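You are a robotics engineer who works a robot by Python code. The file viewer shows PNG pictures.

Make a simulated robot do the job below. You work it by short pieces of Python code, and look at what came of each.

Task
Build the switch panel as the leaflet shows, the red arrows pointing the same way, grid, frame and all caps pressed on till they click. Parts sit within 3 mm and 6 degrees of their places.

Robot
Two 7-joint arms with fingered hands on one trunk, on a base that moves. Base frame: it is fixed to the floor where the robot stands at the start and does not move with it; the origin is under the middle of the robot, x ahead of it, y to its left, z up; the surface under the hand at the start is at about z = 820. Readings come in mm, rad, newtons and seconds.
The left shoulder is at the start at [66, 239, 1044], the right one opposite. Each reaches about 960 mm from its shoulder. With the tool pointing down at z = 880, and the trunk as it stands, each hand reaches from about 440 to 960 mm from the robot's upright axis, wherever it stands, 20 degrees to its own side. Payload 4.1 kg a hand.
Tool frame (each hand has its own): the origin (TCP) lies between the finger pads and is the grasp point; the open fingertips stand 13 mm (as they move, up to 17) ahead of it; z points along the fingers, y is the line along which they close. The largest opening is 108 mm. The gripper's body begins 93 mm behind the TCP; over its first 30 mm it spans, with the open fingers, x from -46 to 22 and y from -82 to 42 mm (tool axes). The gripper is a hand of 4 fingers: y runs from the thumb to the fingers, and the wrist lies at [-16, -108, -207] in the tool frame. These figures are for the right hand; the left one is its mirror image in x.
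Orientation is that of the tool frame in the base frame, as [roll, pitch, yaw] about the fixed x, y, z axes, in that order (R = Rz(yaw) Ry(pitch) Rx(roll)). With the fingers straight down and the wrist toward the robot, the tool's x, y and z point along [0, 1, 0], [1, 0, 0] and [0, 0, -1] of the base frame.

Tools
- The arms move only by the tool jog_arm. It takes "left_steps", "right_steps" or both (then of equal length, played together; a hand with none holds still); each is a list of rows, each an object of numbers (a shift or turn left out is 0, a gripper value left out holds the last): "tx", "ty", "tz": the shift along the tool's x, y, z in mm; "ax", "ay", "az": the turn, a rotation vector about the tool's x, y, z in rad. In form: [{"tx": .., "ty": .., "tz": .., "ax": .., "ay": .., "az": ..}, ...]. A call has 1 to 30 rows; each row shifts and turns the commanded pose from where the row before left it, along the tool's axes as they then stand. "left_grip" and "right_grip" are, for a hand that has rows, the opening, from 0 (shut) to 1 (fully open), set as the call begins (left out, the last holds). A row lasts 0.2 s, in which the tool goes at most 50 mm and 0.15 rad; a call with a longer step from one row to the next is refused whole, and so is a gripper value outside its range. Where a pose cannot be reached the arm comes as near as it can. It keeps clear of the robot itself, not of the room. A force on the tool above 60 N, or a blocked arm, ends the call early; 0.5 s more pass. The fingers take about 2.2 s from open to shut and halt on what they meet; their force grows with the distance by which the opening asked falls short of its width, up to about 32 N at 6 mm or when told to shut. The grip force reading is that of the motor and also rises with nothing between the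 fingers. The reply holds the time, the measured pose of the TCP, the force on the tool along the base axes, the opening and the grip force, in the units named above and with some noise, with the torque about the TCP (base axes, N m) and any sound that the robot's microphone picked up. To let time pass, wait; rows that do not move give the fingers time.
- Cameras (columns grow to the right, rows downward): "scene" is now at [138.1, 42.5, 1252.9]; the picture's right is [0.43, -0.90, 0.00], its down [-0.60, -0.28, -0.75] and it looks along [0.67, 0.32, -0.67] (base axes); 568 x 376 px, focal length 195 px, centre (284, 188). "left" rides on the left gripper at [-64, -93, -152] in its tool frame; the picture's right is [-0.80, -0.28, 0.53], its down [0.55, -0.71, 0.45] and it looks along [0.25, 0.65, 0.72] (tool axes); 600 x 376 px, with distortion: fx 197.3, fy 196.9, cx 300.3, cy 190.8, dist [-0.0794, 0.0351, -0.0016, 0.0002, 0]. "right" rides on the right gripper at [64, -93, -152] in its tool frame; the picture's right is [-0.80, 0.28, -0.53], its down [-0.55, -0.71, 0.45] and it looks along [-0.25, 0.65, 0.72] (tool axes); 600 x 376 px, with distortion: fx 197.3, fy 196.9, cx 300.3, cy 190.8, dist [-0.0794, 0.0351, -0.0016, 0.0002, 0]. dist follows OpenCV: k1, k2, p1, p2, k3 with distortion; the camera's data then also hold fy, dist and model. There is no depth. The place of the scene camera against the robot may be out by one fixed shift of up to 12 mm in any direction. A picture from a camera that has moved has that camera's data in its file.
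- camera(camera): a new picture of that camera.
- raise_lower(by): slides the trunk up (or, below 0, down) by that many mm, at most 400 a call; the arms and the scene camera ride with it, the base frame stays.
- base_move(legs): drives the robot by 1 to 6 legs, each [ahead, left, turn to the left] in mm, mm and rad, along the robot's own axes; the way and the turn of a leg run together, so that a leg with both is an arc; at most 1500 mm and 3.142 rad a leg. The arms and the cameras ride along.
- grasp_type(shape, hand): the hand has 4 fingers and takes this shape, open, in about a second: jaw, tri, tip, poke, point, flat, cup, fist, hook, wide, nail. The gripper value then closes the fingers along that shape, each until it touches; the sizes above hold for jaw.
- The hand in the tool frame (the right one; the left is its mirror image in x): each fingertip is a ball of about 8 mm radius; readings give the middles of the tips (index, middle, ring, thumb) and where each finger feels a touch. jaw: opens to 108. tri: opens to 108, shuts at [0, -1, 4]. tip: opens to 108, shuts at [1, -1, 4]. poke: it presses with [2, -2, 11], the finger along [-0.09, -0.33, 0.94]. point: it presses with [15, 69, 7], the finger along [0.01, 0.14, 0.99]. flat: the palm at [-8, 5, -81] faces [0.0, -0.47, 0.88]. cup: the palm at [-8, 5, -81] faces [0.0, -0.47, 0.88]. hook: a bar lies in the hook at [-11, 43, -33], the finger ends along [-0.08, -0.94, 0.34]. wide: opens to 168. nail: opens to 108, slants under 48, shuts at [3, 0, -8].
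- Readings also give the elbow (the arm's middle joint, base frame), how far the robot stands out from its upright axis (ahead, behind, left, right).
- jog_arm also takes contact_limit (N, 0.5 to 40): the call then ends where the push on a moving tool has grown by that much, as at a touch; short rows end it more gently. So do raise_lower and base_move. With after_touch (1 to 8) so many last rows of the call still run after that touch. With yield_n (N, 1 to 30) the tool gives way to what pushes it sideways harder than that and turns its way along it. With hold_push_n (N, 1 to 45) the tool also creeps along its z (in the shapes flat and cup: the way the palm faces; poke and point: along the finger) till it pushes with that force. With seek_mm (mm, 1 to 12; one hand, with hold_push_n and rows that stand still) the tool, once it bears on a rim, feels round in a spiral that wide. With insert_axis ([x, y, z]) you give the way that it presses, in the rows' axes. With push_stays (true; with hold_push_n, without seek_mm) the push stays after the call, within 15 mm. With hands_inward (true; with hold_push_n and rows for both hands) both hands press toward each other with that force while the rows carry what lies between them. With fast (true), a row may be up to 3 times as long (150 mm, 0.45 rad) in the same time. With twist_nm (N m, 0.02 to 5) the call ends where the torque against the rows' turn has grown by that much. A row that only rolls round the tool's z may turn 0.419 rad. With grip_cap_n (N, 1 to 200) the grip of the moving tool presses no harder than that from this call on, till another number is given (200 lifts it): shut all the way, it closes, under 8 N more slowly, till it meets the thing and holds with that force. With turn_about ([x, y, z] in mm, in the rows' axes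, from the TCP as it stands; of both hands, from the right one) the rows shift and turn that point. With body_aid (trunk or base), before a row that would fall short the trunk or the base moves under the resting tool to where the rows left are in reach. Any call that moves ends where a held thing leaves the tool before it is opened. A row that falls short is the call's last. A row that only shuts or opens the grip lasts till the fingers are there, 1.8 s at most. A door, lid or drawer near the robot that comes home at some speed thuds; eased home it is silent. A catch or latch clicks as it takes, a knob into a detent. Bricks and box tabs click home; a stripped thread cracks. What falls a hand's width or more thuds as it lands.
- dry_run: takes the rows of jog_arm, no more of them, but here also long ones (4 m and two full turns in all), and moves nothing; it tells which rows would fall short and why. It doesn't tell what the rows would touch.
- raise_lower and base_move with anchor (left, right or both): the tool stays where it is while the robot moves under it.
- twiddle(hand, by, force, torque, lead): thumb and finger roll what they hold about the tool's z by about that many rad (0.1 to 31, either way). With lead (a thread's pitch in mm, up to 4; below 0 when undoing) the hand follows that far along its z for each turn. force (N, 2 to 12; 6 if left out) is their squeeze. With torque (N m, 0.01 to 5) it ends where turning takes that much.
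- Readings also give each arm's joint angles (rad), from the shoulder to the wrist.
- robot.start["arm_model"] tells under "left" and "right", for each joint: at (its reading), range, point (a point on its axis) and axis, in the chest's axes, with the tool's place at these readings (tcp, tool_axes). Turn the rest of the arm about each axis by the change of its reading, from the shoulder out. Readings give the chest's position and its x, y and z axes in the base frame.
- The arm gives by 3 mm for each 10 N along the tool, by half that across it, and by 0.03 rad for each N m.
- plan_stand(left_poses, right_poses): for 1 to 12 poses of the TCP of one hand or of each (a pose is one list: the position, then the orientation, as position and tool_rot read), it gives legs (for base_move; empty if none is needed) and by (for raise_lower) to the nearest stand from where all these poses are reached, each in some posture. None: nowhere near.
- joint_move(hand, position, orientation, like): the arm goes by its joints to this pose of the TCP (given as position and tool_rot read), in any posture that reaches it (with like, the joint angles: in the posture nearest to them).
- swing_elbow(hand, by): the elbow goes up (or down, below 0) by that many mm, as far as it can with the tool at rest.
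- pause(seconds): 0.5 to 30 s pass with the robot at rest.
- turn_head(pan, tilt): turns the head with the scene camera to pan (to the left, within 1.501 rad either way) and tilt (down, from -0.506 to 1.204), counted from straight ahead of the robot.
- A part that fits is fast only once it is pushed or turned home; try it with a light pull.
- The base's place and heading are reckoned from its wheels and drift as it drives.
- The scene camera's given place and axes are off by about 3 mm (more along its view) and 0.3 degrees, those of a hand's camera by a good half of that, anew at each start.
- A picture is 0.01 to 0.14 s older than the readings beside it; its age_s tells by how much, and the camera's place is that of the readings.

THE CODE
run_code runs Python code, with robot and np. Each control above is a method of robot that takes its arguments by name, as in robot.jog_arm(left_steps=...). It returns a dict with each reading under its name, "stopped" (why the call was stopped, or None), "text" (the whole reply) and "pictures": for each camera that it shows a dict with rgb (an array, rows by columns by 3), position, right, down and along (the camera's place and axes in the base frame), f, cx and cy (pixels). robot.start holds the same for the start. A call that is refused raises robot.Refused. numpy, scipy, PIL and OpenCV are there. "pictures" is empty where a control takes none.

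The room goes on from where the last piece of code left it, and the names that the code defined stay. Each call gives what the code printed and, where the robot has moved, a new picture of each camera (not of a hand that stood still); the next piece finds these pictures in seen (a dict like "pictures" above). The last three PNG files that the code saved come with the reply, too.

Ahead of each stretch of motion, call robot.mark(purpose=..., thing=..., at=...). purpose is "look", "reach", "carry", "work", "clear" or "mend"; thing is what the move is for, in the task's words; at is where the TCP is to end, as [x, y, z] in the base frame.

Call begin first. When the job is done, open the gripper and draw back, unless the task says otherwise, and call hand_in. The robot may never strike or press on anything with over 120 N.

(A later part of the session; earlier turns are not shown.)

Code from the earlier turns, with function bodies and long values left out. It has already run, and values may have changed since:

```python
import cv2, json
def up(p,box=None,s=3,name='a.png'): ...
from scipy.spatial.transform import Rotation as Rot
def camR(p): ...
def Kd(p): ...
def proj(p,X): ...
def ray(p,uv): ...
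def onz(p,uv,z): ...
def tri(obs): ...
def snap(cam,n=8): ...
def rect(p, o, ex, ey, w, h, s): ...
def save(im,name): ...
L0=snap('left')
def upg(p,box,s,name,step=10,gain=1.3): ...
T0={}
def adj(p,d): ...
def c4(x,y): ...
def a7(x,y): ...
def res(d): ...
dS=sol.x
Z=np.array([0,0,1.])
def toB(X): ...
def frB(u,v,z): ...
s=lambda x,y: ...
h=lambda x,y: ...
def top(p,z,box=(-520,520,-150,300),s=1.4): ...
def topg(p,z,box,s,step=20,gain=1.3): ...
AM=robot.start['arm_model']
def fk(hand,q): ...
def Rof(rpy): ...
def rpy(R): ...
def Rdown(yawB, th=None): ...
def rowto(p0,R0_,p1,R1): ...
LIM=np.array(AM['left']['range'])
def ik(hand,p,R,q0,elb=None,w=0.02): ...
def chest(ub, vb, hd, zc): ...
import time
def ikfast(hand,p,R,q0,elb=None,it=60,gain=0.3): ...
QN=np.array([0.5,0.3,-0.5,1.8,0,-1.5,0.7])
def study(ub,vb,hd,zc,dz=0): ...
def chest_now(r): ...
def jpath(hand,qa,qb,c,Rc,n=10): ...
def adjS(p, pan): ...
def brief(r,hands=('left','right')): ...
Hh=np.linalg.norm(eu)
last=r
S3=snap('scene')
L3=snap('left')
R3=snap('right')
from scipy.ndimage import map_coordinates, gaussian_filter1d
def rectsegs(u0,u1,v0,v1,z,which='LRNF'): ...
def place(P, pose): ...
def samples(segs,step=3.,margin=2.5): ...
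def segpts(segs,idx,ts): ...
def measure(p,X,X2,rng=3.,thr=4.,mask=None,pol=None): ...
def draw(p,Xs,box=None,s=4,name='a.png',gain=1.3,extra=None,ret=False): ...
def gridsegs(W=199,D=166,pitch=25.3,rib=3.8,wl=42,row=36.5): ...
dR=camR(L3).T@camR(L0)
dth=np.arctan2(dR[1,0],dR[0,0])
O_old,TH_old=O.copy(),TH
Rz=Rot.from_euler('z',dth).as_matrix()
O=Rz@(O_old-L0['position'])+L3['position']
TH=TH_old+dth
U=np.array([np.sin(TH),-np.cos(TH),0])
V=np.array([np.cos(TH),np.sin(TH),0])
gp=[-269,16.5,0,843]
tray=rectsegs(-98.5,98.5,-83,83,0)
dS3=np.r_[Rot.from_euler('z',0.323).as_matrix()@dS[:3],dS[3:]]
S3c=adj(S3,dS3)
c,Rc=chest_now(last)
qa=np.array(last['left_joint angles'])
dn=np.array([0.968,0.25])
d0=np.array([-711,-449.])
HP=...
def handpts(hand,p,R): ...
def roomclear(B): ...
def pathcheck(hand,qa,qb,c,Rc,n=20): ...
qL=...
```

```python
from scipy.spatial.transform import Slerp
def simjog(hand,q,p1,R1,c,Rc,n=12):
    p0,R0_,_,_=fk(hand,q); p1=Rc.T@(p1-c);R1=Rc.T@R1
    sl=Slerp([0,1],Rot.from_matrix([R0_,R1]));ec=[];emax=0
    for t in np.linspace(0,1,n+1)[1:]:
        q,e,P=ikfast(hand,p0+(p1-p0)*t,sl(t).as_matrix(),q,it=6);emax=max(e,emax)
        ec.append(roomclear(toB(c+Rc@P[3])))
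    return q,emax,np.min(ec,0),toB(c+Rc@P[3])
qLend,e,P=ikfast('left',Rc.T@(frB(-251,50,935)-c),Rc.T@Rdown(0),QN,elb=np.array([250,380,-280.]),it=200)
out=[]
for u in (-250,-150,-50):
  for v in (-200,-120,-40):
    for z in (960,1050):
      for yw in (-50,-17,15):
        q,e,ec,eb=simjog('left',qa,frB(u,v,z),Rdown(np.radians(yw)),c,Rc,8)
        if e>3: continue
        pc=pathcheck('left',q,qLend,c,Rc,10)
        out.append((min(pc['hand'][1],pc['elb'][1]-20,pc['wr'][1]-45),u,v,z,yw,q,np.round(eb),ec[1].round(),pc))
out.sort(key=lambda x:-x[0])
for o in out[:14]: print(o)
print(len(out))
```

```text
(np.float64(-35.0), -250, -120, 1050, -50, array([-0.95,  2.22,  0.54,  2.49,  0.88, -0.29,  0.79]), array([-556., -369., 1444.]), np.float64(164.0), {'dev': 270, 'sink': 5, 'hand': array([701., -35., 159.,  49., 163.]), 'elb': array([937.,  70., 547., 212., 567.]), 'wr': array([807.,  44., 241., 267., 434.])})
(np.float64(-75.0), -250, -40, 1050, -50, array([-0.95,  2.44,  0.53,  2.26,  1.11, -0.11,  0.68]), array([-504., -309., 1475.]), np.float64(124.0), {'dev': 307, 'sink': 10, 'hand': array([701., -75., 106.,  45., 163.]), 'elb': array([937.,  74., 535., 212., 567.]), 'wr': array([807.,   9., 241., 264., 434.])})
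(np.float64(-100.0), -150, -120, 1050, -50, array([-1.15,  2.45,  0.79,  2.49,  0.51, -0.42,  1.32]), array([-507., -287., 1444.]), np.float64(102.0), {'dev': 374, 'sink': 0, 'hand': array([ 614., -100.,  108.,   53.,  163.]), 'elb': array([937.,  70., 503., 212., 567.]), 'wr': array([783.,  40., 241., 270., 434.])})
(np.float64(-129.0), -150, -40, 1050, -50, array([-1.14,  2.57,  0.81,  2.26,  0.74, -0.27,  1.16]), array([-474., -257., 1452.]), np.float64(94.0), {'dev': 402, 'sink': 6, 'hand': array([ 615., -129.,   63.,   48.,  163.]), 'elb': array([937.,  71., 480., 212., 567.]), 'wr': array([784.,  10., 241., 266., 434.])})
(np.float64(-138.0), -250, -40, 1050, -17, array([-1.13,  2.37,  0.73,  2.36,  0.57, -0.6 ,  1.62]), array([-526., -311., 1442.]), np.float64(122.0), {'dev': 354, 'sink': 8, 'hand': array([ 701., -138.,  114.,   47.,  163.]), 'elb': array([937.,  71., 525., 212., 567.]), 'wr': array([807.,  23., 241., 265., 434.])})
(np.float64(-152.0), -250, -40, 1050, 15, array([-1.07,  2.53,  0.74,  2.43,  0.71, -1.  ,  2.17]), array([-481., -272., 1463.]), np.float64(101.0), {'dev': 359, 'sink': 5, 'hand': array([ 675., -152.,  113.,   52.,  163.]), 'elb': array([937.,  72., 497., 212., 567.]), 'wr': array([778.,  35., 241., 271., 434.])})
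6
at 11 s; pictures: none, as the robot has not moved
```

```python
out=[]
for u in (-280,-200,-120):
  for v in (-180,-120,-60):
    for z in (930,1000):
      for yw in (-50,-17,15):
       for el in ([250,400,-260.],[280,480,-150.]):
        q,e,P=ikfast('left',Rc.T@(frB(u,v,z)-c),Rc.T@Rdown(np.radians(yw)),QN,elb=np.array(el),it=60)
        if e>2: continue
        pc=pathcheck('left',qa,q,c,Rc,10)
        out.append((min(pc['hand'][1],pc['elb'][1]-10,pc['wr'][1]-45,240-pc['dev']),u,v,z,yw,q,np.round(toB(c+Rc@P[3])),pc))
out.sort(key=lambda x:-x[0])
for o in out[:16]: print(o)
print(len(out))
```

```text
(np.float64(60.0), -120, -60, 1000, -17, array([ 0.74,  0.88, -0.99,  2.49,  0.52, -1.6 ,  1.21]), array([-484., -233., 1105.]), {'dev': 142, 'sink': 6, 'hand': array([597.,  61., 125., 110., 271.]), 'elb': array([1024.,   70.,  420.,  262.,  567.]), 'wr': array([707., 107., 322., 337., 542.])})
(np.float64(58.0), -200, -120, 930, -50, array([ 0.35,  1.19, -0.82,  2.5 ,  0.74, -1.  ,  0.45]), array([-577., -368., 1130.]), {'dev': 137, 'sink': 0, 'hand': array([664.,  68., 125.,  53., 293.]), 'elb': array([1089.,   82.,  548.,  357.,  696.]), 'wr': array([833., 103., 329., 276., 534.])})
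(np.float64(58.0), -120, -120, 930, -50, array([ 0.6 ,  1.04, -1.12,  2.5 ,  0.55, -1.1 ,  0.7 ]), array([-535., -290., 1115.]), {'dev': 147, 'sink': 0, 'hand': array([584.,  73., 125.,  53., 278.]), 'elb': array([1075.,   83.,  474.,  298.,  621.]), 'wr': array([753., 103., 329., 276., 531.])})
(np.float64(54.0), -280, -60, 1000, -17, array([ 0.25,  1.02, -0.37,  2.48,  0.72, -1.45,  0.73]), array([-555., -380., 1079.]), {'dev': 141, 'sink': 0, 'hand': array([757.,  54., 125., 123., 281.]), 'elb': array([1089.,   78.,  569.,  330.,  681.]), 'wr': array([867.,  99., 329., 343., 554.])})
(np.float64(52.0), -200, -60, 930, -17, array([ 0.53,  1.09, -1.01,  2.42,  0.4 , -1.26,  1.13]), array([-549., -314., 1118.]), {'dev': 162, 'sink': 0, 'hand': array([677.,  56., 125.,  53., 246.]), 'elb': array([1089.,   83.,  497.,  314.,  643.]), 'wr': array([787.,  97., 329., 274., 519.])})
(np.float64(52.0), -120, -60, 1000, -50, array([ 0.65,  0.93, -0.78,  2.43,  0.88, -1.3 ,  0.53]), array([-507., -260., 1104.]), {'dev': 124, 'sink': 0, 'hand': array([584.,  69., 125., 120., 269.]), 'elb': array([1047.,   77.,  447.,  273.,  590.]), 'wr': array([753.,  97., 292., 340., 518.])})
(np.float64(47.0), -200, -60, 1000, -50, array([ 0.43,  1.  , -0.48,  2.42,  1.04, -1.3 ,  0.28]), array([-540., -325., 1091.]), {'dev': 132, 'sink': 0, 'hand': array([664.,  59., 125., 123., 279.]), 'elb': array([1080.,   81.,  513.,  300.,  640.]), 'wr': array([833.,  92., 292., 342., 518.])})
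(np.float64(46.0), -120, -60, 930, -17, array([ 0.71,  0.91, -1.21,  2.39,  0.34, -1.42,  1.29]), array([-494., -246., 1102.]), {'dev': 172, 'sink': 0, 'hand': array([597.,  46., 125.,  49., 239.]), 'elb': array([1034.,   72.,  433.,  265.,  577.]), 'wr': array([707.,  95., 325., 274., 509.])})
(np.float64(45.0), -280, -60, 930, -17, array([ 0.27,  1.18, -0.7 ,  2.39,  0.53, -1.13,  0.9 ]), array([-580., -387., 1122.]), {'dev': 147, 'sink': 0, 'hand': array([757.,  48., 125.,  53., 246.]), 'elb': array([1089.,   81.,  569.,  365.,  709.]), 'wr': array([867.,  90., 329., 274., 519.])})
(np.float64(43.0), -120, -120, 930, -50, array([ 0.27,  0.68, -0.65,  2.49,  0.62, -1.47,  0.3 ]), array([-457., -359.,  981.]), {'dev': 184, 'sink': 7, 'hand': array([584.,  45., 125.,  42., 281.]), 'elb': array([997.,  75., 579., 258., 613.]), 'wr': array([753.,  88., 329., 272., 531.])})
(np.float64(42.0), -280, -120, 930, -50, array([ 0.05,  1.19, -0.39,  2.45,  1.01, -1.01,  0.1 ]), array([-590., -443., 1121.]), {'dev': 126, 'sink': 0, 'hand': array([744.,  52., 125.,  53., 298.]), 'elb': array([1089.,   77.,  605.,  406.,  757.]), 'wr': array([885.,  87., 329., 276., 534.])})
(np.float64(40.0), -120, -60, 930, -50, array([ 0.64,  0.97, -1.01,  2.34,  0.71, -1.08,  0.56]), array([-517., -271., 1107.]), {'dev': 151, 'sink': 0, 'hand': array([584.,  58., 125.,  53., 237.]), 'elb': array([1057.,   84.,  456.,  281.,  601.]), 'wr': array([753.,  85., 299., 272., 483.])})
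(np.float64(38.0), -200, -60, 930, -50, array([ 0.44,  1.09, -0.76,  2.35,  0.88, -1.03,  0.32]), array([-557., -335., 1112.]), {'dev': 149, 'sink': 0, 'hand': array([664.,  51., 125.,  53., 246.]), 'elb': array([1089.,   82.,  518.,  322.,  659.]), 'wr': array([833.,  83., 300., 272., 483.])})
(np.float64(33.0), -200, -60, 1000, -17, array([ 0.33,  0.58, -0.4 ,  2.49,  0.49, -1.82,  0.61]), array([-428., -329.,  974.]), {'dev': 177, 'sink': 9, 'hand': array([677.,  33., 125., 113., 279.]), 'elb': array([968.,  74., 555., 229., 585.]), 'wr': array([787.,  88., 329., 335., 552.])})
(np.float64(33.0), -120, -60, 1000, -50, array([ 0.45,  0.56, -0.44,  2.41,  0.82, -1.68,  0.25]), array([-414., -288.,  988.]), {'dev': 162, 'sink': 14, 'hand': array([584.,  39., 125., 104., 265.]), 'elb': array([954.,  76., 512., 202., 556.]), 'wr': array([753.,  78., 292., 329., 515.])})
(np.float64(32.0), -120, -60, 1000, -17, array([ 0.5 ,  0.55, -0.68,  2.46,  0.4 , -1.85,  0.85]), array([-404., -275.,  992.]), {'dev': 176, 'sink': 23, 'hand': array([597.,  32., 125.,  95., 267.]), 'elb': array([944.,  76., 497., 194., 546.]), 'wr': array([707.,  91., 325., 322., 538.])})
37
at 11 s; pictures: none, as the robot has not moved
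```

```python
print(last['stands out'], Rc.T@(np.array(last['left_elbow'])-np.r_[last['robot x, y, heading'][:2],0]), Rc.T@(np.array(last['right_elbow'])-np.r_[last['robot x, y, heading'][:2],0]))
qra=np.array(last['right_joint angles'])
ends=[]
for u,v,z,yw in [(200,-20,1000,20),(200,-20,1000,60),(250,-60,1000,0),(150,0,1000,60),(200,20,960,80),(150,60,960,80)]:
    for el in ([250,-380,-280.],[300,-450,-150.]):
        q,e,P=ikfast('right',Rc.T@(frB(u,v,z)-c),Rc.T@Rdown(np.radians(yw)),QN,elb=np.array(el),it=80)
        if e<2: ends.append(((u,v,z,yw),q,np.round(toB(c+Rc@P[3]))))
out=[]
for u in (30,120,200):
  for v in (-60,40):
    for z in (930,1000):
      for yw in (20,50):
        q,e,ec,eb=simjog('right',qra,frB(u,v,z),Rdown(np.radians(yw)),c,Rc,8)
        if e>3: continue
        for E in ends:
            pc=pathcheck('right',q,E[1],c,Rc,8)
            out.append((min(pc['hand'].min(),pc['elb'][0]-70,ec[0]-70,240-pc['dev'],90-pc['sink']),(u,v,z,yw),q,np.round(eb),E,pc))
out.sort(key=lambda x:-x[0])
for o in out[:10]: print(o,'\n')
```

```text
[749.0, 289.0, 637.0, 316.0] [ 160.92  548.94 1470.01] [ 465.46 -238.51 1347.1 ]
(-62, (30, 40, 1000, 50), array([ 1.45,  0.87, -1.51,  1.7 , -1.76,  0.69, -2.78]), array([ 420., -130., 1304.]), ((200, -20, 1000, 20), array([ 0.54,  0.94, -0.67,  2.39,  0.66, -1.47,  0.86]), array([ 520., -292., 1087.])), {'dev': 302, 'sink': 0, 'hand': array([268., 398.,   6., 123., 195.]), 'elb': array([ 20., 960., 311., 275., 560.]), 'wr': array([288., 661., 192., 342., 431.])}) 

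(np.float64(-64.0), (200, -60, 930, 50), array([ 1.43,  1.27, -1.87,  2.01, -1.91,  0.35, -2.79]), array([ 534., -230., 1337.]), ((200, -20, 1000, 20), array([ 0.54,  0.94, -0.67,  2.39,  0.66, -1.47,  0.86]), array([ 520., -292., 1087.])), {'dev': 289, 'sink': 0, 'hand': array([248., 501.,  40.,  53., 237.]), 'elb': array([   6., 1065.,  395.,  276.,  603.]), 'wr': array([247., 747., 289., 272., 483.])}) 

(np.float64(-64.0), (200, -60, 930, 50), array([ 1.43,  1.27, -1.87,  2.01, -1.91,  0.35, -2.79]), array([ 534., -230., 1337.]), ((150, 0, 1000, 60), array([ 0.65,  0.87, -0.6 ,  2.2 ,  1.14, -1.3 ,  0.09]), array([ 495., -254., 1093.])), {'dev': 287, 'sink': 0, 'hand': array([248., 505.,  14.,  53., 208.]), 'elb': array([   6., 1037.,  384.,  261.,  579.]), 'wr': array([247., 744., 215., 272., 451.])}) 

(-68, (120, 40, 930, 50), array([ 1.35,  1.01, -1.65,  1.68, -1.68,  0.48, -3.  ]), array([ 471., -163., 1287.]), ((200, -20, 1000, 20), array([ 0.54,  0.94, -0.67,  2.39,  0.66, -1.47,  0.86]), array([ 520., -292., 1087.])), {'dev': 308, 'sink': 0, 'hand': array([259., 475.,  22.,  53., 160.]), 'elb': array([  20., 1011.,  341.,  276.,  579.]), 'wr': array([288., 721., 204., 272., 396.])}) 

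(-70, (120, 40, 930, 50), array([ 1.35,  1.01, -1.65,  1.68, -1.68,  0.48, -3.  ]), array([ 471., -163., 1287.]), ((150, 0, 1000, 60), array([ 0.65,  0.87, -0.6 ,  2.2 ,  1.14, -1.3 ,  0.09]), array([ 495., -254., 1093.])), {'dev': 310, 'sink': 0, 'hand': array([271., 470.,   0.,  53., 160.]), 'elb': array([  45., 1011.,  341.,  261.,  568.]), 'wr': array([288., 717., 200., 272., 396.])}) 

(-70, (200, -60, 930, 50), array([ 1.43,  1.27, -1.87,  2.01, -1.91,  0.35, -2.79]), array([ 534., -230., 1337.]), ((150, 60, 960, 80), array([ 0.77,  0.79, -0.66,  1.83,  1.43, -1.28, -0.48]), array([ 463., -213., 1105.])), {'dev': 310, 'sink': 0, 'hand': array([234., 525.,   0.,  53., 127.]), 'elb': array([   6., 1004.,  367.,  255.,  550.]), 'wr': array([247., 750., 124., 272., 347.])}) 

(-73, (200, -60, 930, 50), array([ 1.43,  1.27, -1.87,  2.01, -1.91,  0.35, -2.79]), array([ 534., -230., 1337.]), ((200, -20, 1000, 60), array([ 0.51,  0.9 , -0.43,  2.25,  1.21, -1.36, -0.01]), array([ 516., -296., 1078.])), {'dev': 313, 'sink': 0, 'hand': array([236., 516.,  16.,  53., 217.]), 'elb': array([   6., 1061.,  393.,  272.,  599.]), 'wr': array([238., 754., 230., 272., 468.])}) 

(-77, (200, 40, 930, 20), array([ 1.36,  1.13, -1.64,  1.86, -2.21,  0.7 , -2.11]), array([ 504., -192., 1308.]), ((200, -20, 1000, 20), array([ 0.54,  0.94, -0.67,  2.39,  0.66, -1.47,  0.86]), array([ 520., -292., 1087.])), {'dev': 317, 'sink': 0, 'hand': array([264., 463.,  19.,  53., 158.]), 'elb': array([  20., 1044.,  370.,  276.,  594.]), 'wr': array([288., 732., 241., 272., 430.])}) 

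(-80, (200, 40, 930, 20), array([ 1.36,  1.13, -1.64,  1.86, -2.21,  0.7 , -2.11]), array([ 504., -192., 1308.]), ((150, 0, 1000, 60), array([ 0.65,  0.87, -0.6 ,  2.2 ,  1.14, -1.3 ,  0.09]), array([ 495., -254., 1093.])), {'dev': 320, 'sink': 0, 'hand': array([268., 463.,   0.,  53., 158.]), 'elb': array([  36., 1037.,  366.,  261.,  576.]), 'wr': array([288., 728., 212., 272., 430.])}) 

(np.float64(-84.36952368576317), (200, -60, 1000, 50), array([ 1.42,  1.38, -1.69,  2.07, -1.68,  0.5 , -2.99]), array([ 554., -263., 1352.]), ((200, -20, 1000, 20), array([ 0.54,  0.94, -0.67,  2.39,  0.66, -1.47,  0.86]), array([ 520., -292., 1087.])), {'dev': 312, 'sink': 0, 'hand': array([248., 518.,  33., 123., 241.]), 'elb': array([ -14., 1065.,  412.,  276.,  607.]), 'wr': array([247., 764., 289., 342., 517.])})
at 11 s; pictures: none, as the robot has not moved
```

```python
def rodr(a,t):
    K=np.array([[0,-a[2],a[1]],[a[2],0,-a[0]],[-a[1],a[0],0]]);return np.eye(3)+np.sin(t)*K+(1-np.cos(t))*(K@K)
_M={h_:(np.array(AM[h_]['point'],float),np.array(AM[h_]['axis'],float)/np.linalg.norm(AM[h_]['axis'],axis=1,keepdims=True),np.array(AM[h_]['at']),np.array(AM[h_]['tcp']),Rot.from_matrix(np.array(AM[h_]['tool_axes']).T).as_matrix()) for h_ in AM}
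def fk(hand,q):
    Pt,Ax,at,tcp,Rt=_M[hand];R=np.eye(3);t=np.zeros(3);P=np.zeros((7,3));A=np.zeros((7,3))
    for i in range(7):
        P[i]=R@Pt[i]+t;A[i]=R@Ax[i];R=R@rodr(Ax[i],q[i]-at[i]);t=P[i]-R@Pt[i]
    return R@tcp+t,R@Rt,P,A
def Rtilt(yaw,pitch=0,roll=0): return Rdown(yaw)@Rot.from_rotvec([pitch,roll,0]).as_matrix()
def evalflip(x,verbose=False):
    ps=frB(*x[:3]);Rs=Rtilt(x[3],x[4],x[5])
    q,e,ec,eb=simjog('right',qra,ps,Rs,c,Rc,5)
    qe=np.clip(x[6:13],LIM[:,0]+.1,LIM[:,1]-.1)
    pc=pathcheck('right',q,qe,c,Rc,10)
    p,R,P,A=fk('right',qe);pb=toB(c+Rc@p);Rb=Rc@R;el=toB(c+Rc@P[3])
    tilt=np.arccos(-Rb[2,2]);yaw=np.arctan2(-Rb[:,1]@U,Rb[:,1]@V)
    pos=lambda v:max(0,v)
    cost=e*2+pos(pc['dev']-165)+pos(pc['sink']-15)+pos(70-pc['hand'][2])+pos(60-pc['hand'][3])+pos(70-pc['hand'][4])+pos(115-pc['elb'][0])+pos(115-ec[0])+pos(120-pc['elb'][3])
    cost+=60*tilt+pos(abs(yaw-.6)-.5)*60+pos(abs(pb[0]-170)-40)*.3+pos(abs(pb[1]-0)-70)*.3+pos(abs(pb[2]-1000)-50)*.3+pos(el[2]-1000)*.2+pos(qe[5]+.8)*200+pos(abs(q[6])-2.8)*200+pos(-60-x[0])
    if verbose: print('start',x[:6],q,np.round(eb),'\nend',np.round(pb),round(np.degrees(yaw)),round(tilt,2),qe,np.round(el),'\n',pc,cost)
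    return cost
rng_=np.random.default_rng(0)
mu=np.r_[30,0,960,.8,0,0,[.55,.6,-.5,2.1,.8,-1.4,.1]];sg=np.r_[50,50,40,.3,.3,.3,np.ones(7)*.25]
C=np.diag(sg**2);t=time.time()
for it in range(22):
    X=rng_.multivariate_normal(mu,C,70);f=np.array([evalflip(x) for x in X]);o=np.argsort(f)[:14]
    C=.65*C+.35*((X[o]-mu).T@(X[o]-mu))/14;mu=X[o].mean(0)
    if time.time()-t>70:break
print(it,time.time()-t);evalflip(mu,True);evalflip(X[o[0]],True)
```

```text
21 37.0562219619751
start [ -38.79   56.35 1008.65    0.3     0.39    0.94] [ 1.01  0.66 -1.05  1.29 -1.19  0.86 -2.69] [ 396. -150. 1138.] 
end [150. -56. 974.] 11 0.45 [ 0.08  0.35 -0.7   2.41 -0.39 -1.42  0.55] [ 349. -430.  907.] 
 {'dev': 147, 'sink': 0, 'hand': array([326., 384.,  76.,  66., 166.]), 'elb': array([144., 921., 332., 183., 509.]), 'wr': array([369., 654., 117., 225., 315.])} 26.924695619782966
start [-47.58  64.21 998.93   0.36   0.33   0.91] [ 1.02  0.62 -1.06  1.24 -1.19  0.87 -2.77] [ 382. -144. 1137.] 
end [130. -68. 977.] 4 0.36 [ 0.11  0.21 -0.71  2.41 -0.44 -1.58  0.56] [ 299. -421.  897.] 
 {'dev': 167, 'sink': 0, 'hand': array([349., 357.,  76.,  66., 154.]), 'elb': array([158., 870., 326., 172., 501.]), 'wr': array([396., 620., 113., 226., 305.])} 25.903111635241846
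at 11 s; pictures: none, as the robot has not moved
```

```python
CMD={}
def pose_of(r,hand): return np.array(r[hand+'_position'],float),Rof(r[hand+'_tool_rot'])
CMD['left']=pose_of(last,'left');CMD['right']=pose_of(last,'right')
def pathposes(p0,R0_,wps,n=None,vmax=40.,amax=.12,ease=True):
    # smooth path through waypoints [(p,R),...]; returns list of poses, one per row
    P=[np.array(p0,float)]+[np.array(w[0],float) for w in wps];Rs=[R0_]+[w[1] for w in wps]
    L=[max(np.linalg.norm(P[i+1]-P[i])/vmax,Rot.from_matrix(Rs[i].T@Rs[i+1]).magnitude()/amax,1e-3) for i in range(len(wps))]
    T=np.r_[0,np.cumsum(L)]
    if n is None: n=int(np.ceil(T[-1]*(1.22 if ease and T[-1]>2 else 1)))
    n=max(n,1)
    x=np.arange(1,n+1)/n
    if ease and T[-1]>2:
        a=.18; vm=1/(1-a)
        x=np.where(x<a,vm*x*x/(2*a),np.where(x>1-a,1-vm*(1-x)**2/(2*a),vm*(x-a/2)))
    tt=np.clip(x*T[-1],0,T[-1]); sl=Slerp(T,Rot.from_matrix(np.array(Rs)))
    Pa=np.array(P)
    return [(np.array([np.interp(t_,T,Pa[:,k]) for k in range(3)]),sl(t_).as_matrix()) for t_ in tt]
def torows(p0,R0_,poses):
    rows=[]
    for p1,R1 in poses:
        rows.append(rowto(p0,R0_,p1,R1));p0,R0_=p1,R1
    return rows
def simposes(hand,poses,r=None,show=True):
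    r=r or last; c,Rc=chest_now(r); q=np.array(r[hand+'_joint angles']);hc=[];ec=[];em=0;lm=9
    pm,Rm,_,_=fk(hand,q); p0,R0_=pose_of(r,hand); off=Rc.T@(p0-c)-pm
    for p,R in poses:
        q,e,P=ikfast(hand,Rc.T@(p-c)-off,Rc.T@R,q,it=8);em=max(em,e);lm=min(lm,np.min(np.minimum(q-LIM[:,0],LIM[:,1]-q)))
        hc.append(roomclear(toB(handpts(hand,p,R))).min(0));ec.append(roomclear(toB(c+Rc@P[3])))
    if show: print(hand,'sim: err %.1f'%em,'limit margin %.2f'%lm,'q',q,'elbow',np.round(toB(c+Rc@P[3])),'hand[R,L,shelf,table,leaf]',np.round(np.min(hc,0)),'elb',np.round(np.min(ec,0)),'rows',len(poses))
    return q
xs=mu.copy()
ps=frB(*xs[:3]);Rs=Rtilt(*xs[3:6])
poses=pathposes(*CMD['right'],[(ps,Rs)])
qs=simposes('right',poses)
print(robot.dry_run(right_steps=torows(*CMD['right'],poses))['text'])
qe=xs[6:13].copy()
jpath('right',qs,qe,c,Rc)
```

```text
right sim: err 0.0 limit margin 0.33 q [ 1.    0.67 -1.03  1.31 -1.2   0.87 -2.67] elbow [ 399. -152. 1136.] hand[R,L,shelf,table,leaf] [434. 361.  31.  72. 166.] elb [141. 786. 271. 272. 513.] rows 11
every row is in reach
right fingertips at the last pose, as now bent (base frame): [[584.0, 380.0, 996.0], [589.0, 370.0, 980.0], [596.0, 358.0, 968.0], [509.0, 286.0, 1023.0]]
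0.0 tcp [ -36.   54. 1011.] cam [  65.   57. 1171.] wr [ 157.   75. 1141.] elb [ 399. -152. 1136.] 0
0.1 tcp [ -87.   38. 1056.] cam [  56.   51. 1179.] wr [ 137.   37. 1124.] elb [ 398. -169. 1103.] 66
0.2 tcp [-109.   33. 1108.] cam [  66.   46. 1179.] wr [ 123.   -3. 1114.] elb [ 395. -188. 1072.] 121
0.3 tcp [-102.   36. 1155.] cam [  87.   36. 1164.] wr [ 114.  -42. 1109.] elb [ 393. -211. 1042.] 159
0.4 tcp [ -73.   44. 1185.] cam [ 107.   15. 1136.] wr [ 111.  -80. 1110.] elb [ 389. -236. 1014.] 179
0.5 tcp [ -30.   51. 1193.] cam [ 120.  -19. 1102.] wr [ 113. -117. 1115.] elb [ 385. -264.  989.] 179
0.6 tcp [  17.   50. 1180.] cam [ 121.  -67. 1073.] wr [ 121. -152. 1122.] elb [ 380. -294.  967.] 161
0.7 tcp [  60.   36. 1151.] cam [ 113. -121. 1060.] wr [ 133. -185. 1132.] elb [ 374. -326.  947.] 130
0.8 tcp [  95.    8. 1115.] cam [ 103. -175. 1067.] wr [ 149. -218. 1142.] elb [ 367. -360.  931.] 90
0.9 tcp [ 121.  -33. 1080.] cam [  98. -221. 1091.] wr [ 168. -251. 1153.] elb [ 359. -395.  917.] 46
1.0 tcp [ 141.  -84. 1051.] cam [ 105. -255. 1124.] wr [ 190. -283. 1164.] elb [ 349. -430.  907.] 0
at 11 s; pictures: scene
```

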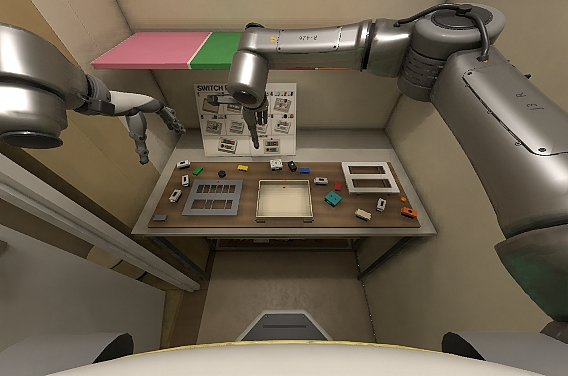

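```python
def jog(hand=None,poses=None,grip=None,both=None,quiet=False,**kw):
    global last
    args={}
    todo=both if both else {hand:(poses,grip)}
    for h_,(ps_,g) in todo.items():
        args[h_+'_steps']=torows(*CMD[h_],ps_)
        if g is not None: args[h_+'_grip']=float(g)
    r=robot.jog_arm(**args,**kw); last=r
    for h_,(ps_,g) in todo.items():
        if r['stopped'] or any(k in kw for k in ('hold_push_n','yield_n','seek_mm')): CMD[h_]=pose_of(r,h_)
        else: CMD[h_]=(np.array(ps_[-1][0],float),ps_[-1][1])
    if not quiet: brief(r,tuple(todo))
    return r
robot.mark(purpose='reach',thing='right hand to its working posture beside the tray',at=[round(x) for x in ps])
r=jog('right',poses)
print(toB(ps),Rot.from_matrix(Rs.T@pose_of(r,'right')[1]).as_rotvec())
c,Rc=chest_now(r)
qs=np.array(r['right_joint angles'])
qe=np.clip(xs[6:13],LIM[:,0]+.1,LIM[:,1]-.1)
print(pathcheck('right',qs,qe,c,Rc));jpath('right',qs,qe,c,Rc)
```

```text
t 13.7 stopped: None
right B [ -37.78   58.79 1009.3 ] yaw 27.3 z-axis [-0.66 -0.54] F [-0.8, 0.4, 0.7] Tq [0.01, -0.02, 0.0] w 107.6 gf 0.1 jaw
   q [0.993, 0.66, -1.016, 1.304, -1.216, 0.88, -2.676] elbowB [ 394. -153. 1133.]
   >> right joints allow a turn about the tool's z of: [2.094, -0.175]
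[ -38.79   56.35 1008.65] [-0.  0.  0.]
{'dev': 150, 'sink': 0, 'hand': array([324., 388.,  76.,  65., 168.]), 'elb': array([142., 921., 336., 182., 510.]), 'wr': array([369., 657., 117., 226., 318.])}
0.0 tcp [ -36.   56. 1011.] cam [  66.   58. 1171.] wr [ 158.   76. 1142.] elb [ 398. -153. 1133.] 0
0.1 tcp [ -82.   49. 1052.] cam [  61.   58. 1176.] wr [ 141.   43. 1121.] elb [ 396. -169. 1100.] 45
0.2 tcp [-101.   52. 1098.] cam [  74.   59. 1171.] wr [ 129.    8. 1107.] elb [ 394. -189. 1069.] 84
0.3 tcp [ -92.   63. 1136.] cam [  97.   53. 1150.] wr [ 121.  -26. 1097.] elb [ 392. -212. 1040.] 116
0.4 tcp [ -61.   78. 1157.] cam [ 119.   36. 1116.] wr [ 118.  -60. 1093.] elb [ 388. -237. 1012.] 138
0.5 tcp [ -16.   89. 1155.] cam [ 133.    4. 1075.] wr [ 118.  -92. 1091.] elb [ 384. -265.  987.] 146
0.6 tcp [  31.   89. 1132.] cam [ 133.  -42. 1039.] wr [ 122. -123. 1093.] elb [ 379. -295.  965.] 140
0.7 tcp [  75.   74. 1093.] cam [ 122.  -94. 1019.] wr [ 130. -154. 1097.] elb [ 373. -327.  946.] 120
0.8 tcp [ 109.   43. 1049.] cam [ 107. -144. 1019.] wr [ 141. -183. 1103.] elb [ 366. -360.  929.] 88
0.9 tcp [ 133.   -2. 1007.] cam [  95. -185. 1036.] wr [ 155. -211. 1109.] elb [ 358. -395.  916.] 46
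1.0 tcp [150. -56. 973.] cam [  93. -212. 1063.] wr [ 171. -239. 1117.] elb [ 349. -431.  906.] 0
at 14 s; pictures: scene, right
```

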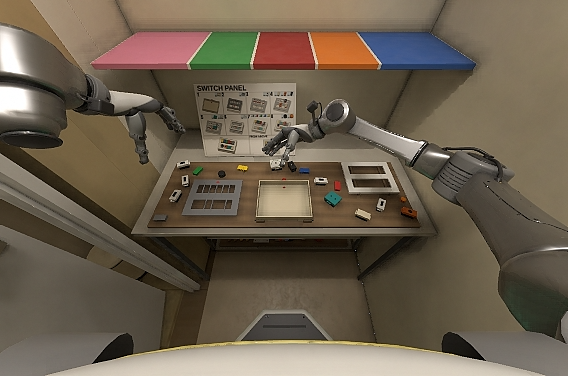

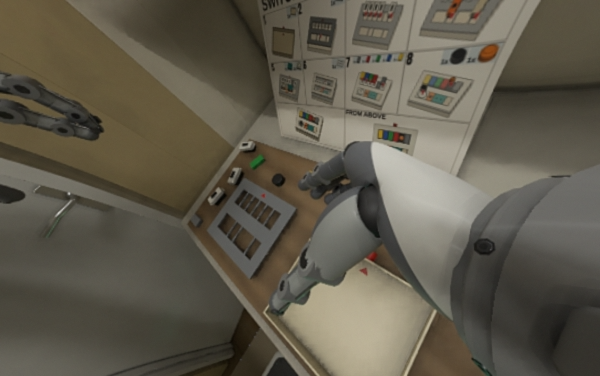

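```python
R4=snap('right'); R4['tool']=pose_of(last,'right')
Rz_=Rot.from_euler('z',dth).as_matrix()
def old2new(X): 
    Y=Rz_@(X-O_old)+O; return Y
BL2,BR2,TR2=[old2new(T0[k]) for k in ('leafBL','leafBR','leafTR')]
ex=(BR2-BL2)/np.linalg.norm(BR2-BL2); eu=TR2-BR2; eu-=ex*(eu@ex); eu/=np.linalg.norm(eu)
save(rect(R4,BL2+eu*(Hh+10)-ex*20,ex,-eu,460,Hh+20,3.2)*1.5,'a.png')
p,R,P,A=fk('right',qe); pe=c+Rc@p; Re=Rot.from_matrix(Rc@R).as_matrix()
robot.mark(purpose='reach',thing='right hand to its working posture beside the tray',at=[round(x) for x in pe])
try:
    r=robot.joint_move(hand='right',position=[float(x) for x in pe],orientation=[float(x) for x in rpy(Re)],like=[float(x) for x in qe])
    last=r;CMD['right']=(pe,Re);brief(r)
except robot.Refused as e: print('refused',e)
```

```text
t 18.3 stopped: None
left B [-298.69  -36.89 1140.5 ] yaw -17.7 z-axis [ 0. -0.] F [-0.3, 0.2, -0.5] Tq [0.02, -0.01, 0.05] w 107.8 gf 0.1 jaw
   q [-0.717, 2.211, 0.613, 2.379, 1.171, -0.606, 1.101] elbowB [-550. -386. 1474.]
right B [149.17 -55.19 972.5 ] yaw 11.0 z-axis [0.06 0.43] F [-0.2, -0.2, 0.1] Tq [-0.05, 0.02, 0.0] w 107.6 gf 0.1 jaw
   q [0.288, 0.681, -0.97, 2.431, -0.365, -1.485, 0.99] elbowB [ 454. -363.  980.]
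at 18 s; pictures: scene, right, a.png
```

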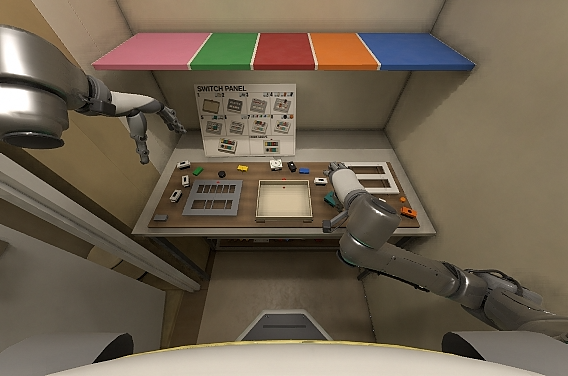

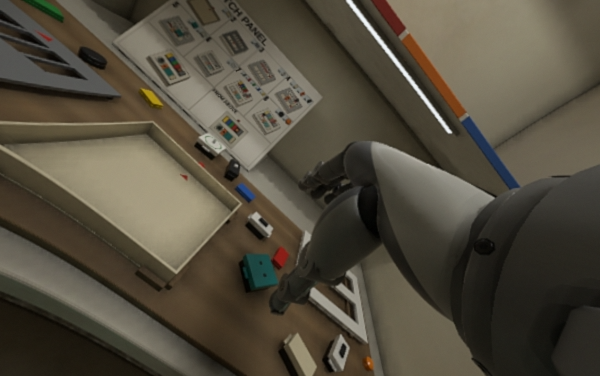

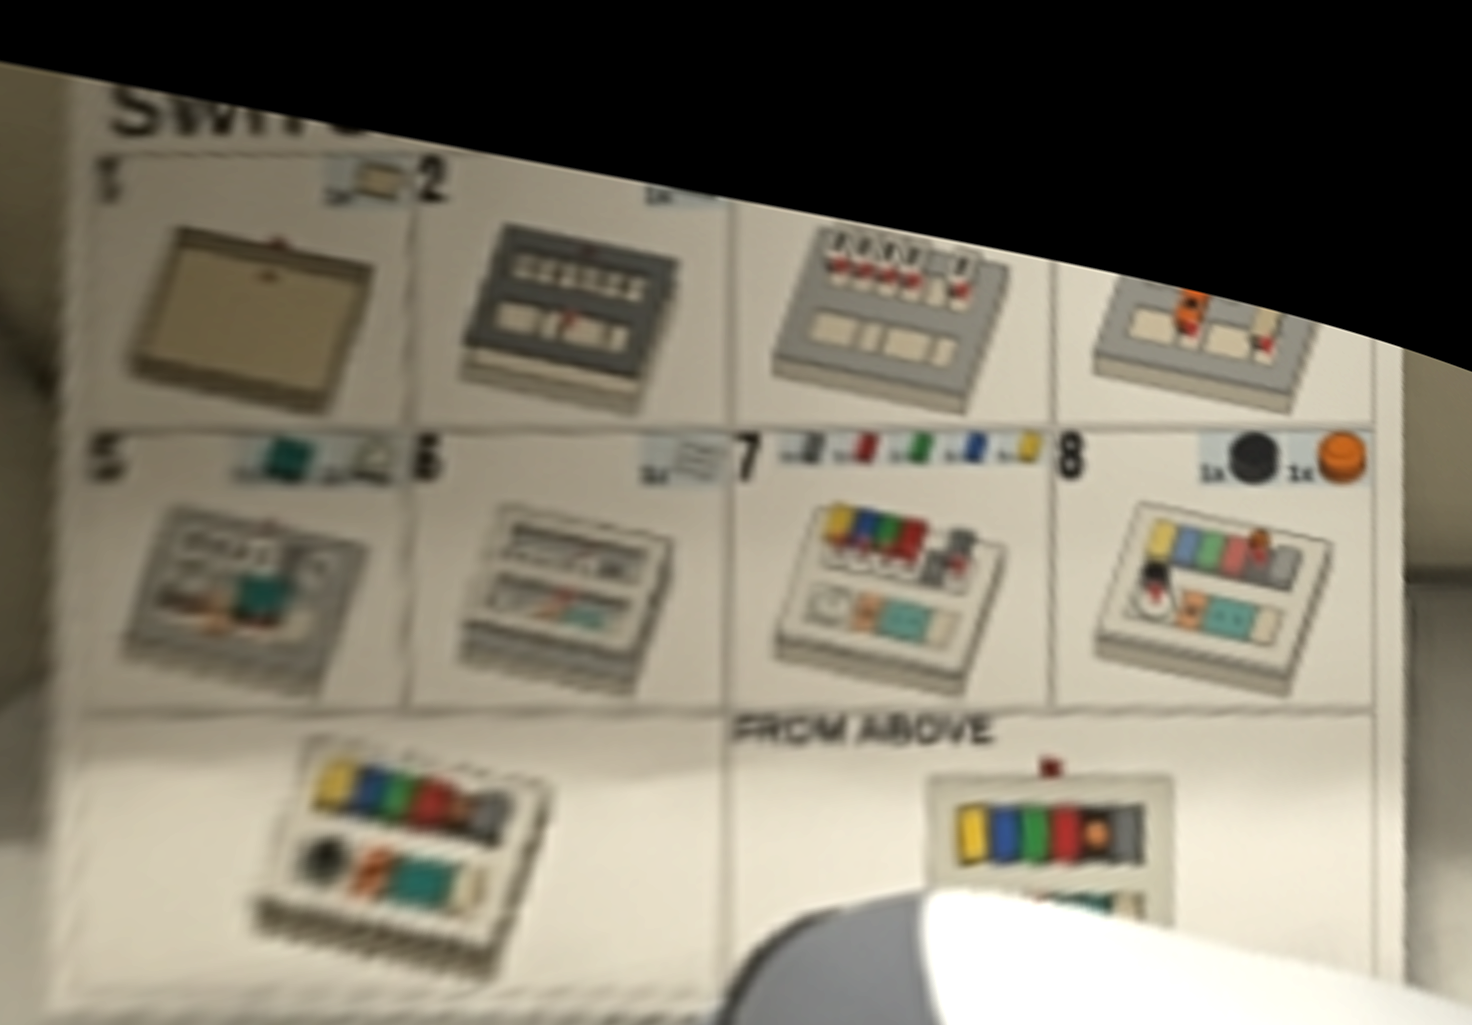

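```python
print(last['stands out'])
robot.mark(purpose='reach',thing='right elbow down, clear of the wall',at=[round(x) for x in pe])
r=robot.swing_elbow(hand='right',by=-80);last=r;brief(r,('right',));print(r['stands out'])
R5=snap('right');R5['tool']=pose_of(last,'right')
upg(R5,(0,90,330,376),4.4,'a.png',gain=1.7)
```

```text
[605.0, 289.0, 635.0, 532.0]
t 19.5 stopped: None
right B [149.8  -55.83 972.8 ] yaw 11.2 z-axis [0.06 0.43] F [0.3, 0.3, 0.2] Tq [-0.03, 0.04, -0.02] w 107.6 gf 0.1 jaw
   q [0.063, 0.323, -0.677, 2.416, -0.389, -1.401, 0.517] elbowB [ 344. -440.  908.]
[605.0, 289.0, 635.0, 419.0]
at 20 s; pictures: scene, a.png
```

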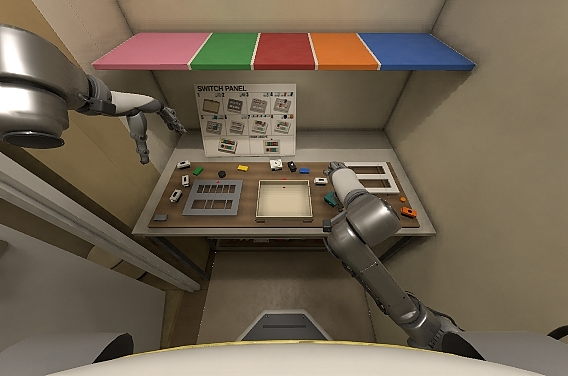

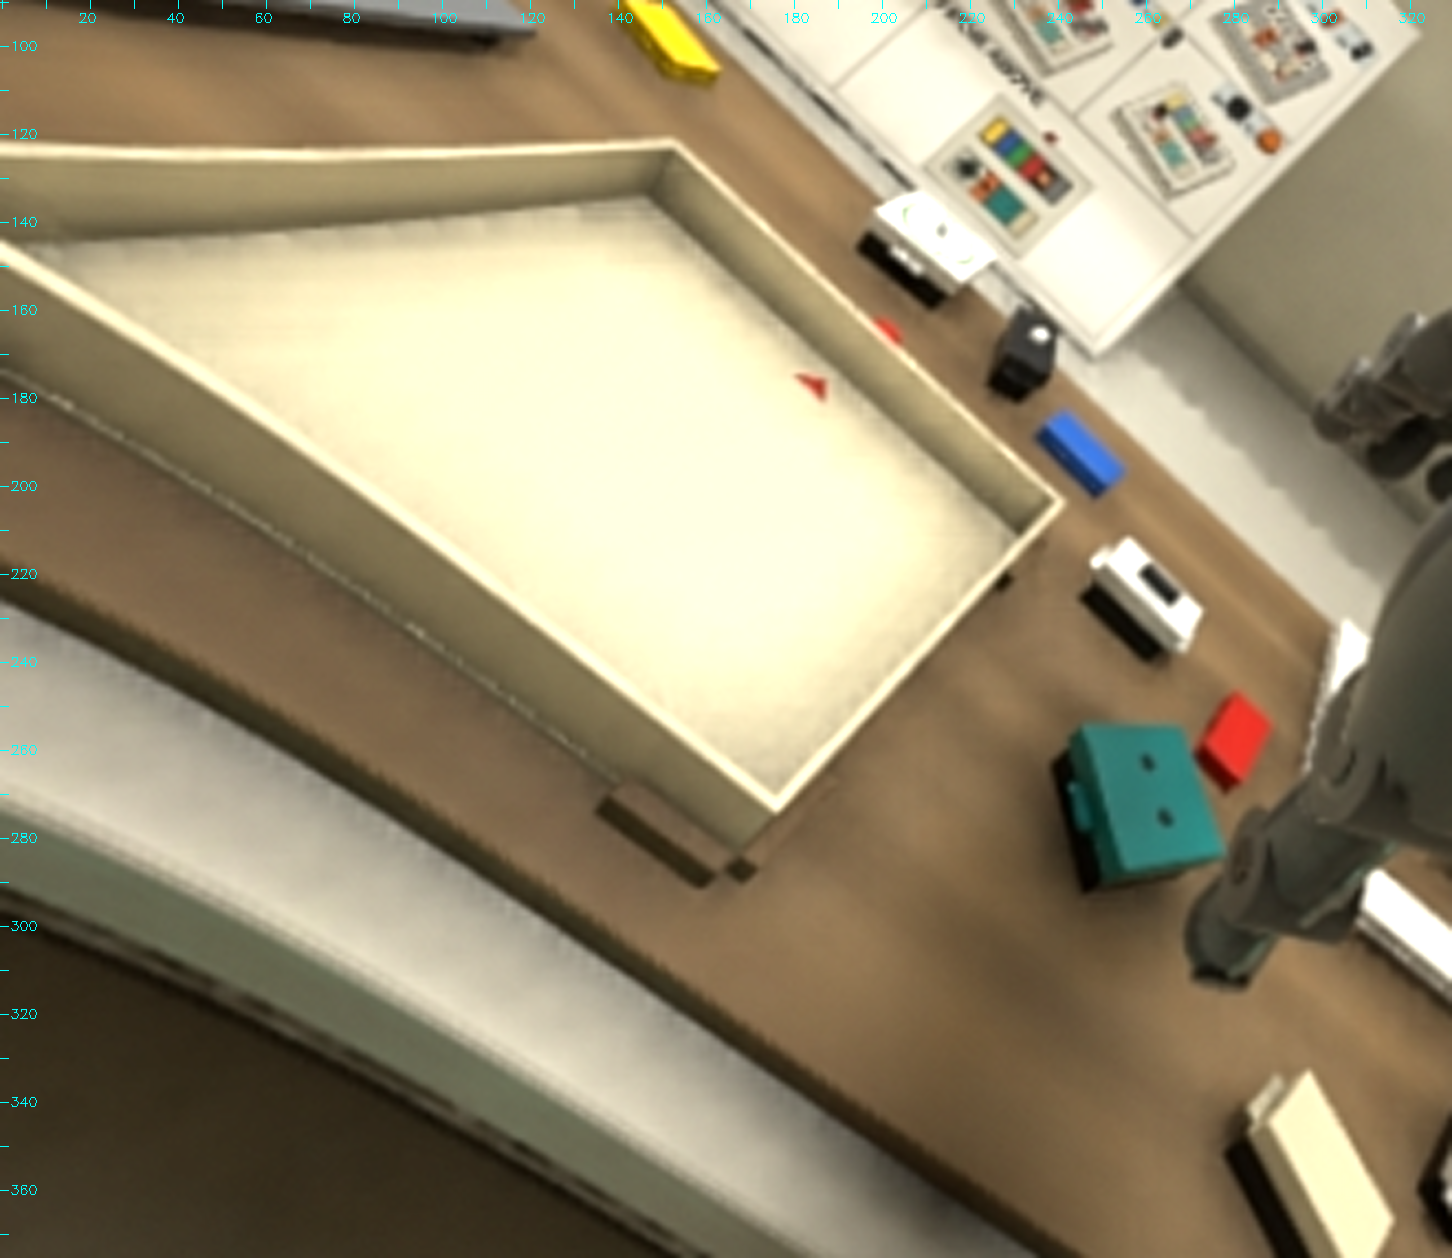

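```python
L5=snap('left');L5['tool']=pose_of(last,'left')
robot.mark(purpose='reach',thing='grid (room for the left elbow beside the door)',at=[round(x) for x in np.array(last['left_position'])+45*U])
r=robot.base_move(legs=[[0,-45,0]]);last=r;brief(r);print(r['robot x, y, heading'],r['stands out'])
for h_ in CMD: CMD[h_]=pose_of(r,h_)
c,Rc=chest_now(r);print(toB(c));qa=np.array(r['left_joint angles'])
out=[]
for u in (-230,-160,-80):
  for v in (-80,-20):
    for z in (960,1010):
      for yw in (-30,-10):
       pcs=[]
       for el in ([250,350,-320.],[280,480,-150.],[320,520,30.]):
        q,e,P=ikfast('left',Rc.T@(frB(u,v,z)-c),Rc.T@Rdown(np.radians(yw)),QN,elb=np.array(el),it=60)
        if e>2: break
        pc=pathcheck('left',qa,q,c,Rc,10);pcs.append((pc['dev'],pc['hand'][1],pc['elb'][1],q[3].round(2),q))
       if len(pcs)==3: print(u,v,z,yw,[tuple(float(a) for a in x[:4]) for x in pcs])
```

```text
t 21.1 stopped: None
left B [-251.85  -36.13 1139.1 ] yaw -17.7 z-axis [ 0. -0.] F [-0.4, -0.5, -0.3] Tq [0.0, 0.01, -0.02] w 107.8 gf 0.0 jaw
   q [-0.716, 2.211, 0.613, 2.379, 1.175, -0.607, 1.1] elbowB [-501. -387. 1471.]
right B [197.17 -55.99 973.4 ] yaw 11.0 z-axis [0.06 0.43] F [-0.4, -0.5, 0.0] Tq [0.0, 0.02, 0.0] w 107.6 gf 0.1 jaw
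   q [0.063, 0.323, -0.679, 2.414, -0.393, -1.403, 0.518] elbowB [ 390. -438.  905.]
[-4.3, 55.3, 0.325] [605.0, 289.0, 634.0, 420.0]
[  45.95 -556.45 1272.7 ]
-230 -80 960 -30 [(215.0, 26.0, 117.0, 2.42), (138.0, 98.0, 123.0, 2.45), (125.0, 112.0, 117.0, 2.34)]
-230 -80 960 -10 [(212.0, 36.0, 116.0, 2.45), (143.0, 104.0, 125.0, 2.49), (130.0, 107.0, 105.0, 2.44)]
-230 -80 1010 -30 [(195.0, 47.0, 118.0, 2.48), (136.0, 101.0, 122.0, 2.5), (109.0, 124.0, 148.0, 2.48)]
-230 -20 960 -30 [(234.0, 6.0, 118.0, 2.24), (158.0, 78.0, 125.0, 2.28), (131.0, 103.0, 100.0, 2.24)]
-230 -20 960 -10 [(231.0, 9.0, 118.0, 2.28), (163.0, 82.0, 126.0, 2.33), (137.0, 96.0, 90.0, 2.31)]
-230 -20 1010 -30 [(221.0, 17.0, 119.0, 2.29), (154.0, 81.0, 124.0, 2.33), (116.0, 115.0, 127.0, 2.34)]
-230 -20 1010 -10 [(221.0, 15.0, 119.0, 2.33), (157.0, 86.0, 125.0, 2.38), (123.0, 115.0, 113.0, 2.39)]
-160 -80 960 -30 [(206.0, 54.0, 117.0, 2.45), (145.0, 110.0, 127.0, 2.48), (121.0, 126.0, 80.0, 2.43)]
-160 -80 960 -10 [(211.0, 56.0, 117.0, 2.47), (158.0, 104.0, 128.0, 2.51), (133.0, 115.0, 69.0, 2.5)]
-160 -20 960 -30 [(217.0, 35.0, 118.0, 2.28), (156.0, 93.0, 128.0, 2.32), (127.0, 114.0, 71.0, 2.29)]
-160 -20 960 -10 [(222.0, 29.0, 118.0, 2.3), (167.0, 86.0, 120.0, 2.35), (136.0, 101.0, 67.0, 2.35)]
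-160 -20 1010 -30 [(201.0, 43.0, 120.0, 2.33), (142.0, 98.0, 127.0, 2.37), (109.0, 125.0, 82.0, 2.37)]
-160 -20 1010 -10 [(207.0, 35.0, 120.0, 2.35), (151.0, 93.0, 116.0, 2.41), (119.0, 116.0, 70.0, 2.42)]
-80 -80 960 -30 [(204.0, 68.0, 119.0, 2.44), (150.0, 115.0, 109.0, 2.48), (119.0, 129.0, 71.0, 2.45)]
-80 -80 960 -10 [(216.0, 55.0, 119.0, 2.43), (167.0, 95.0, 111.0, 2.49), (133.0, 111.0, 69.0, 2.5)]
-80 -20 960 -30 [(211.0, 49.0, 120.0, 2.27), (155.0, 98.0, 109.0, 2.31), (124.0, 117.0, 68.0, 2.3)]
-80 -20 960 -10 [(221.0, 32.0, 120.0, 2.27), (169.0, 77.0, 113.0, 2.33), (135.0, 101.0, 70.0, 2.34)]
-80 -20 1010 -30 [(193.0, 55.0, 121.0, 2.32), (138.0, 106.0, 110.0, 2.36), (106.0, 128.0, 71.0, 2.37)]
-80 -20 1010 -10 [(204.0, 38.0, 122.0, 2.32), (151.0, 86.0, 108.0, 2.38), (116.0, 113.0, 67.0, 2.4)]
at 21 s; pictures: scene, right, left
```

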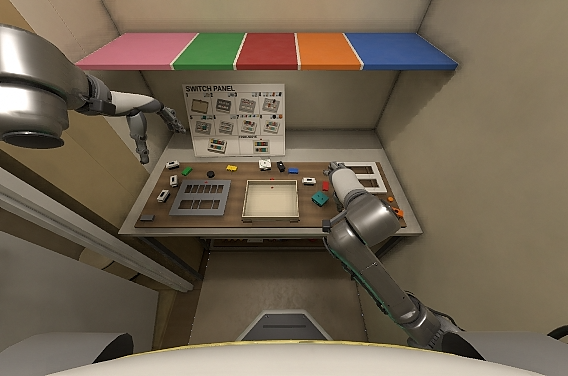

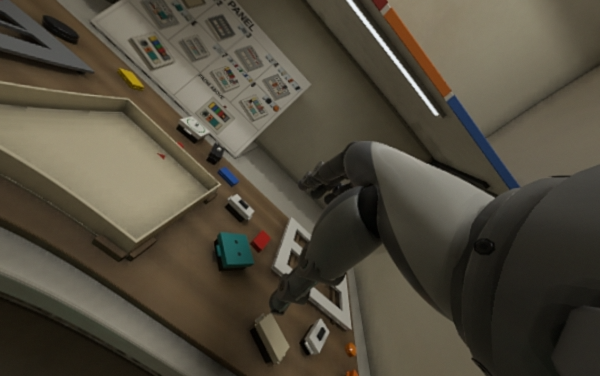

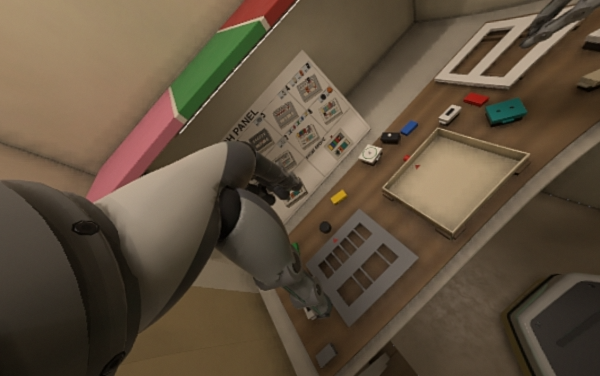

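```python
def shot(hand,n=8):
    p=snap(hand,n); p['hand']=hand
    if hand!='scene': p['tool']=pose_of(last,hand); p['q']=np.array(last[hand+'_joint angles']); p['tips']=np.array(last[hand+'_fingertips'])
    return p
L6=shot('left');R6=shot('right');S6=shot('scene')
pt=frB(-230,-35,985);Rt=Rdown(np.radians(-12))
q,e,P=ikfast('left',Rc.T@(pt-c),Rc.T@Rt,QN,elb=np.array([270,440,-220.]),it=100);print(q,e,pathcheck('left',qa,q,c,Rc))
robot.mark(purpose='reach',thing='grid',at=[round(x) for x in pt])
try:
    r=robot.joint_move(hand='left',position=[float(x) for x in pt],orientation=[float(x) for x in rpy(Rt)],like=[float(x) for x in q])
    last=r;CMD['left']=(pt,Rt);brief(r);print(r['stands out'])
except robot.Refused as e: print('refused',e)
```

```text
[ 0.25  0.74 -0.28  2.39  0.58 -1.64  0.59] 1.5987966433598438e-06 {'dev': 180, 'sink': 0, 'hand': array([699.,  65., 126., 108., 254.]), 'elb': array([976., 120., 578., 276., 631.]), 'wr': array([808., 122., 313., 327., 528.])}
t 24.9 stopped: None
left B [-229.12  -36.36  985.3 ] yaw -11.9 z-axis [-0. -0.] F [0.7, 0.2, -0.5] Tq [-0.02, 0.02, -0.02] w 107.8 gf 0.1 jaw
   q [0.255, 0.749, -0.293, 2.403, 0.579, -1.641, 0.614] elbowB [-443. -365. 1004.]
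right B [195.03 -54.84 973.1 ] yaw 11.1 z-axis [0.07 0.43] F [0.6, -0.5, 0.3] Tq [-0.01, 0.0, -0.01] w 107.6 gf 0.0 jaw
   q [0.063, 0.323, -0.681, 2.414, -0.393, -1.403, 0.518] elbowB [ 385. -438.  907.]
[607.0, 289.0, 568.0, 420.0]
at 25 s; pictures: scene, left
```

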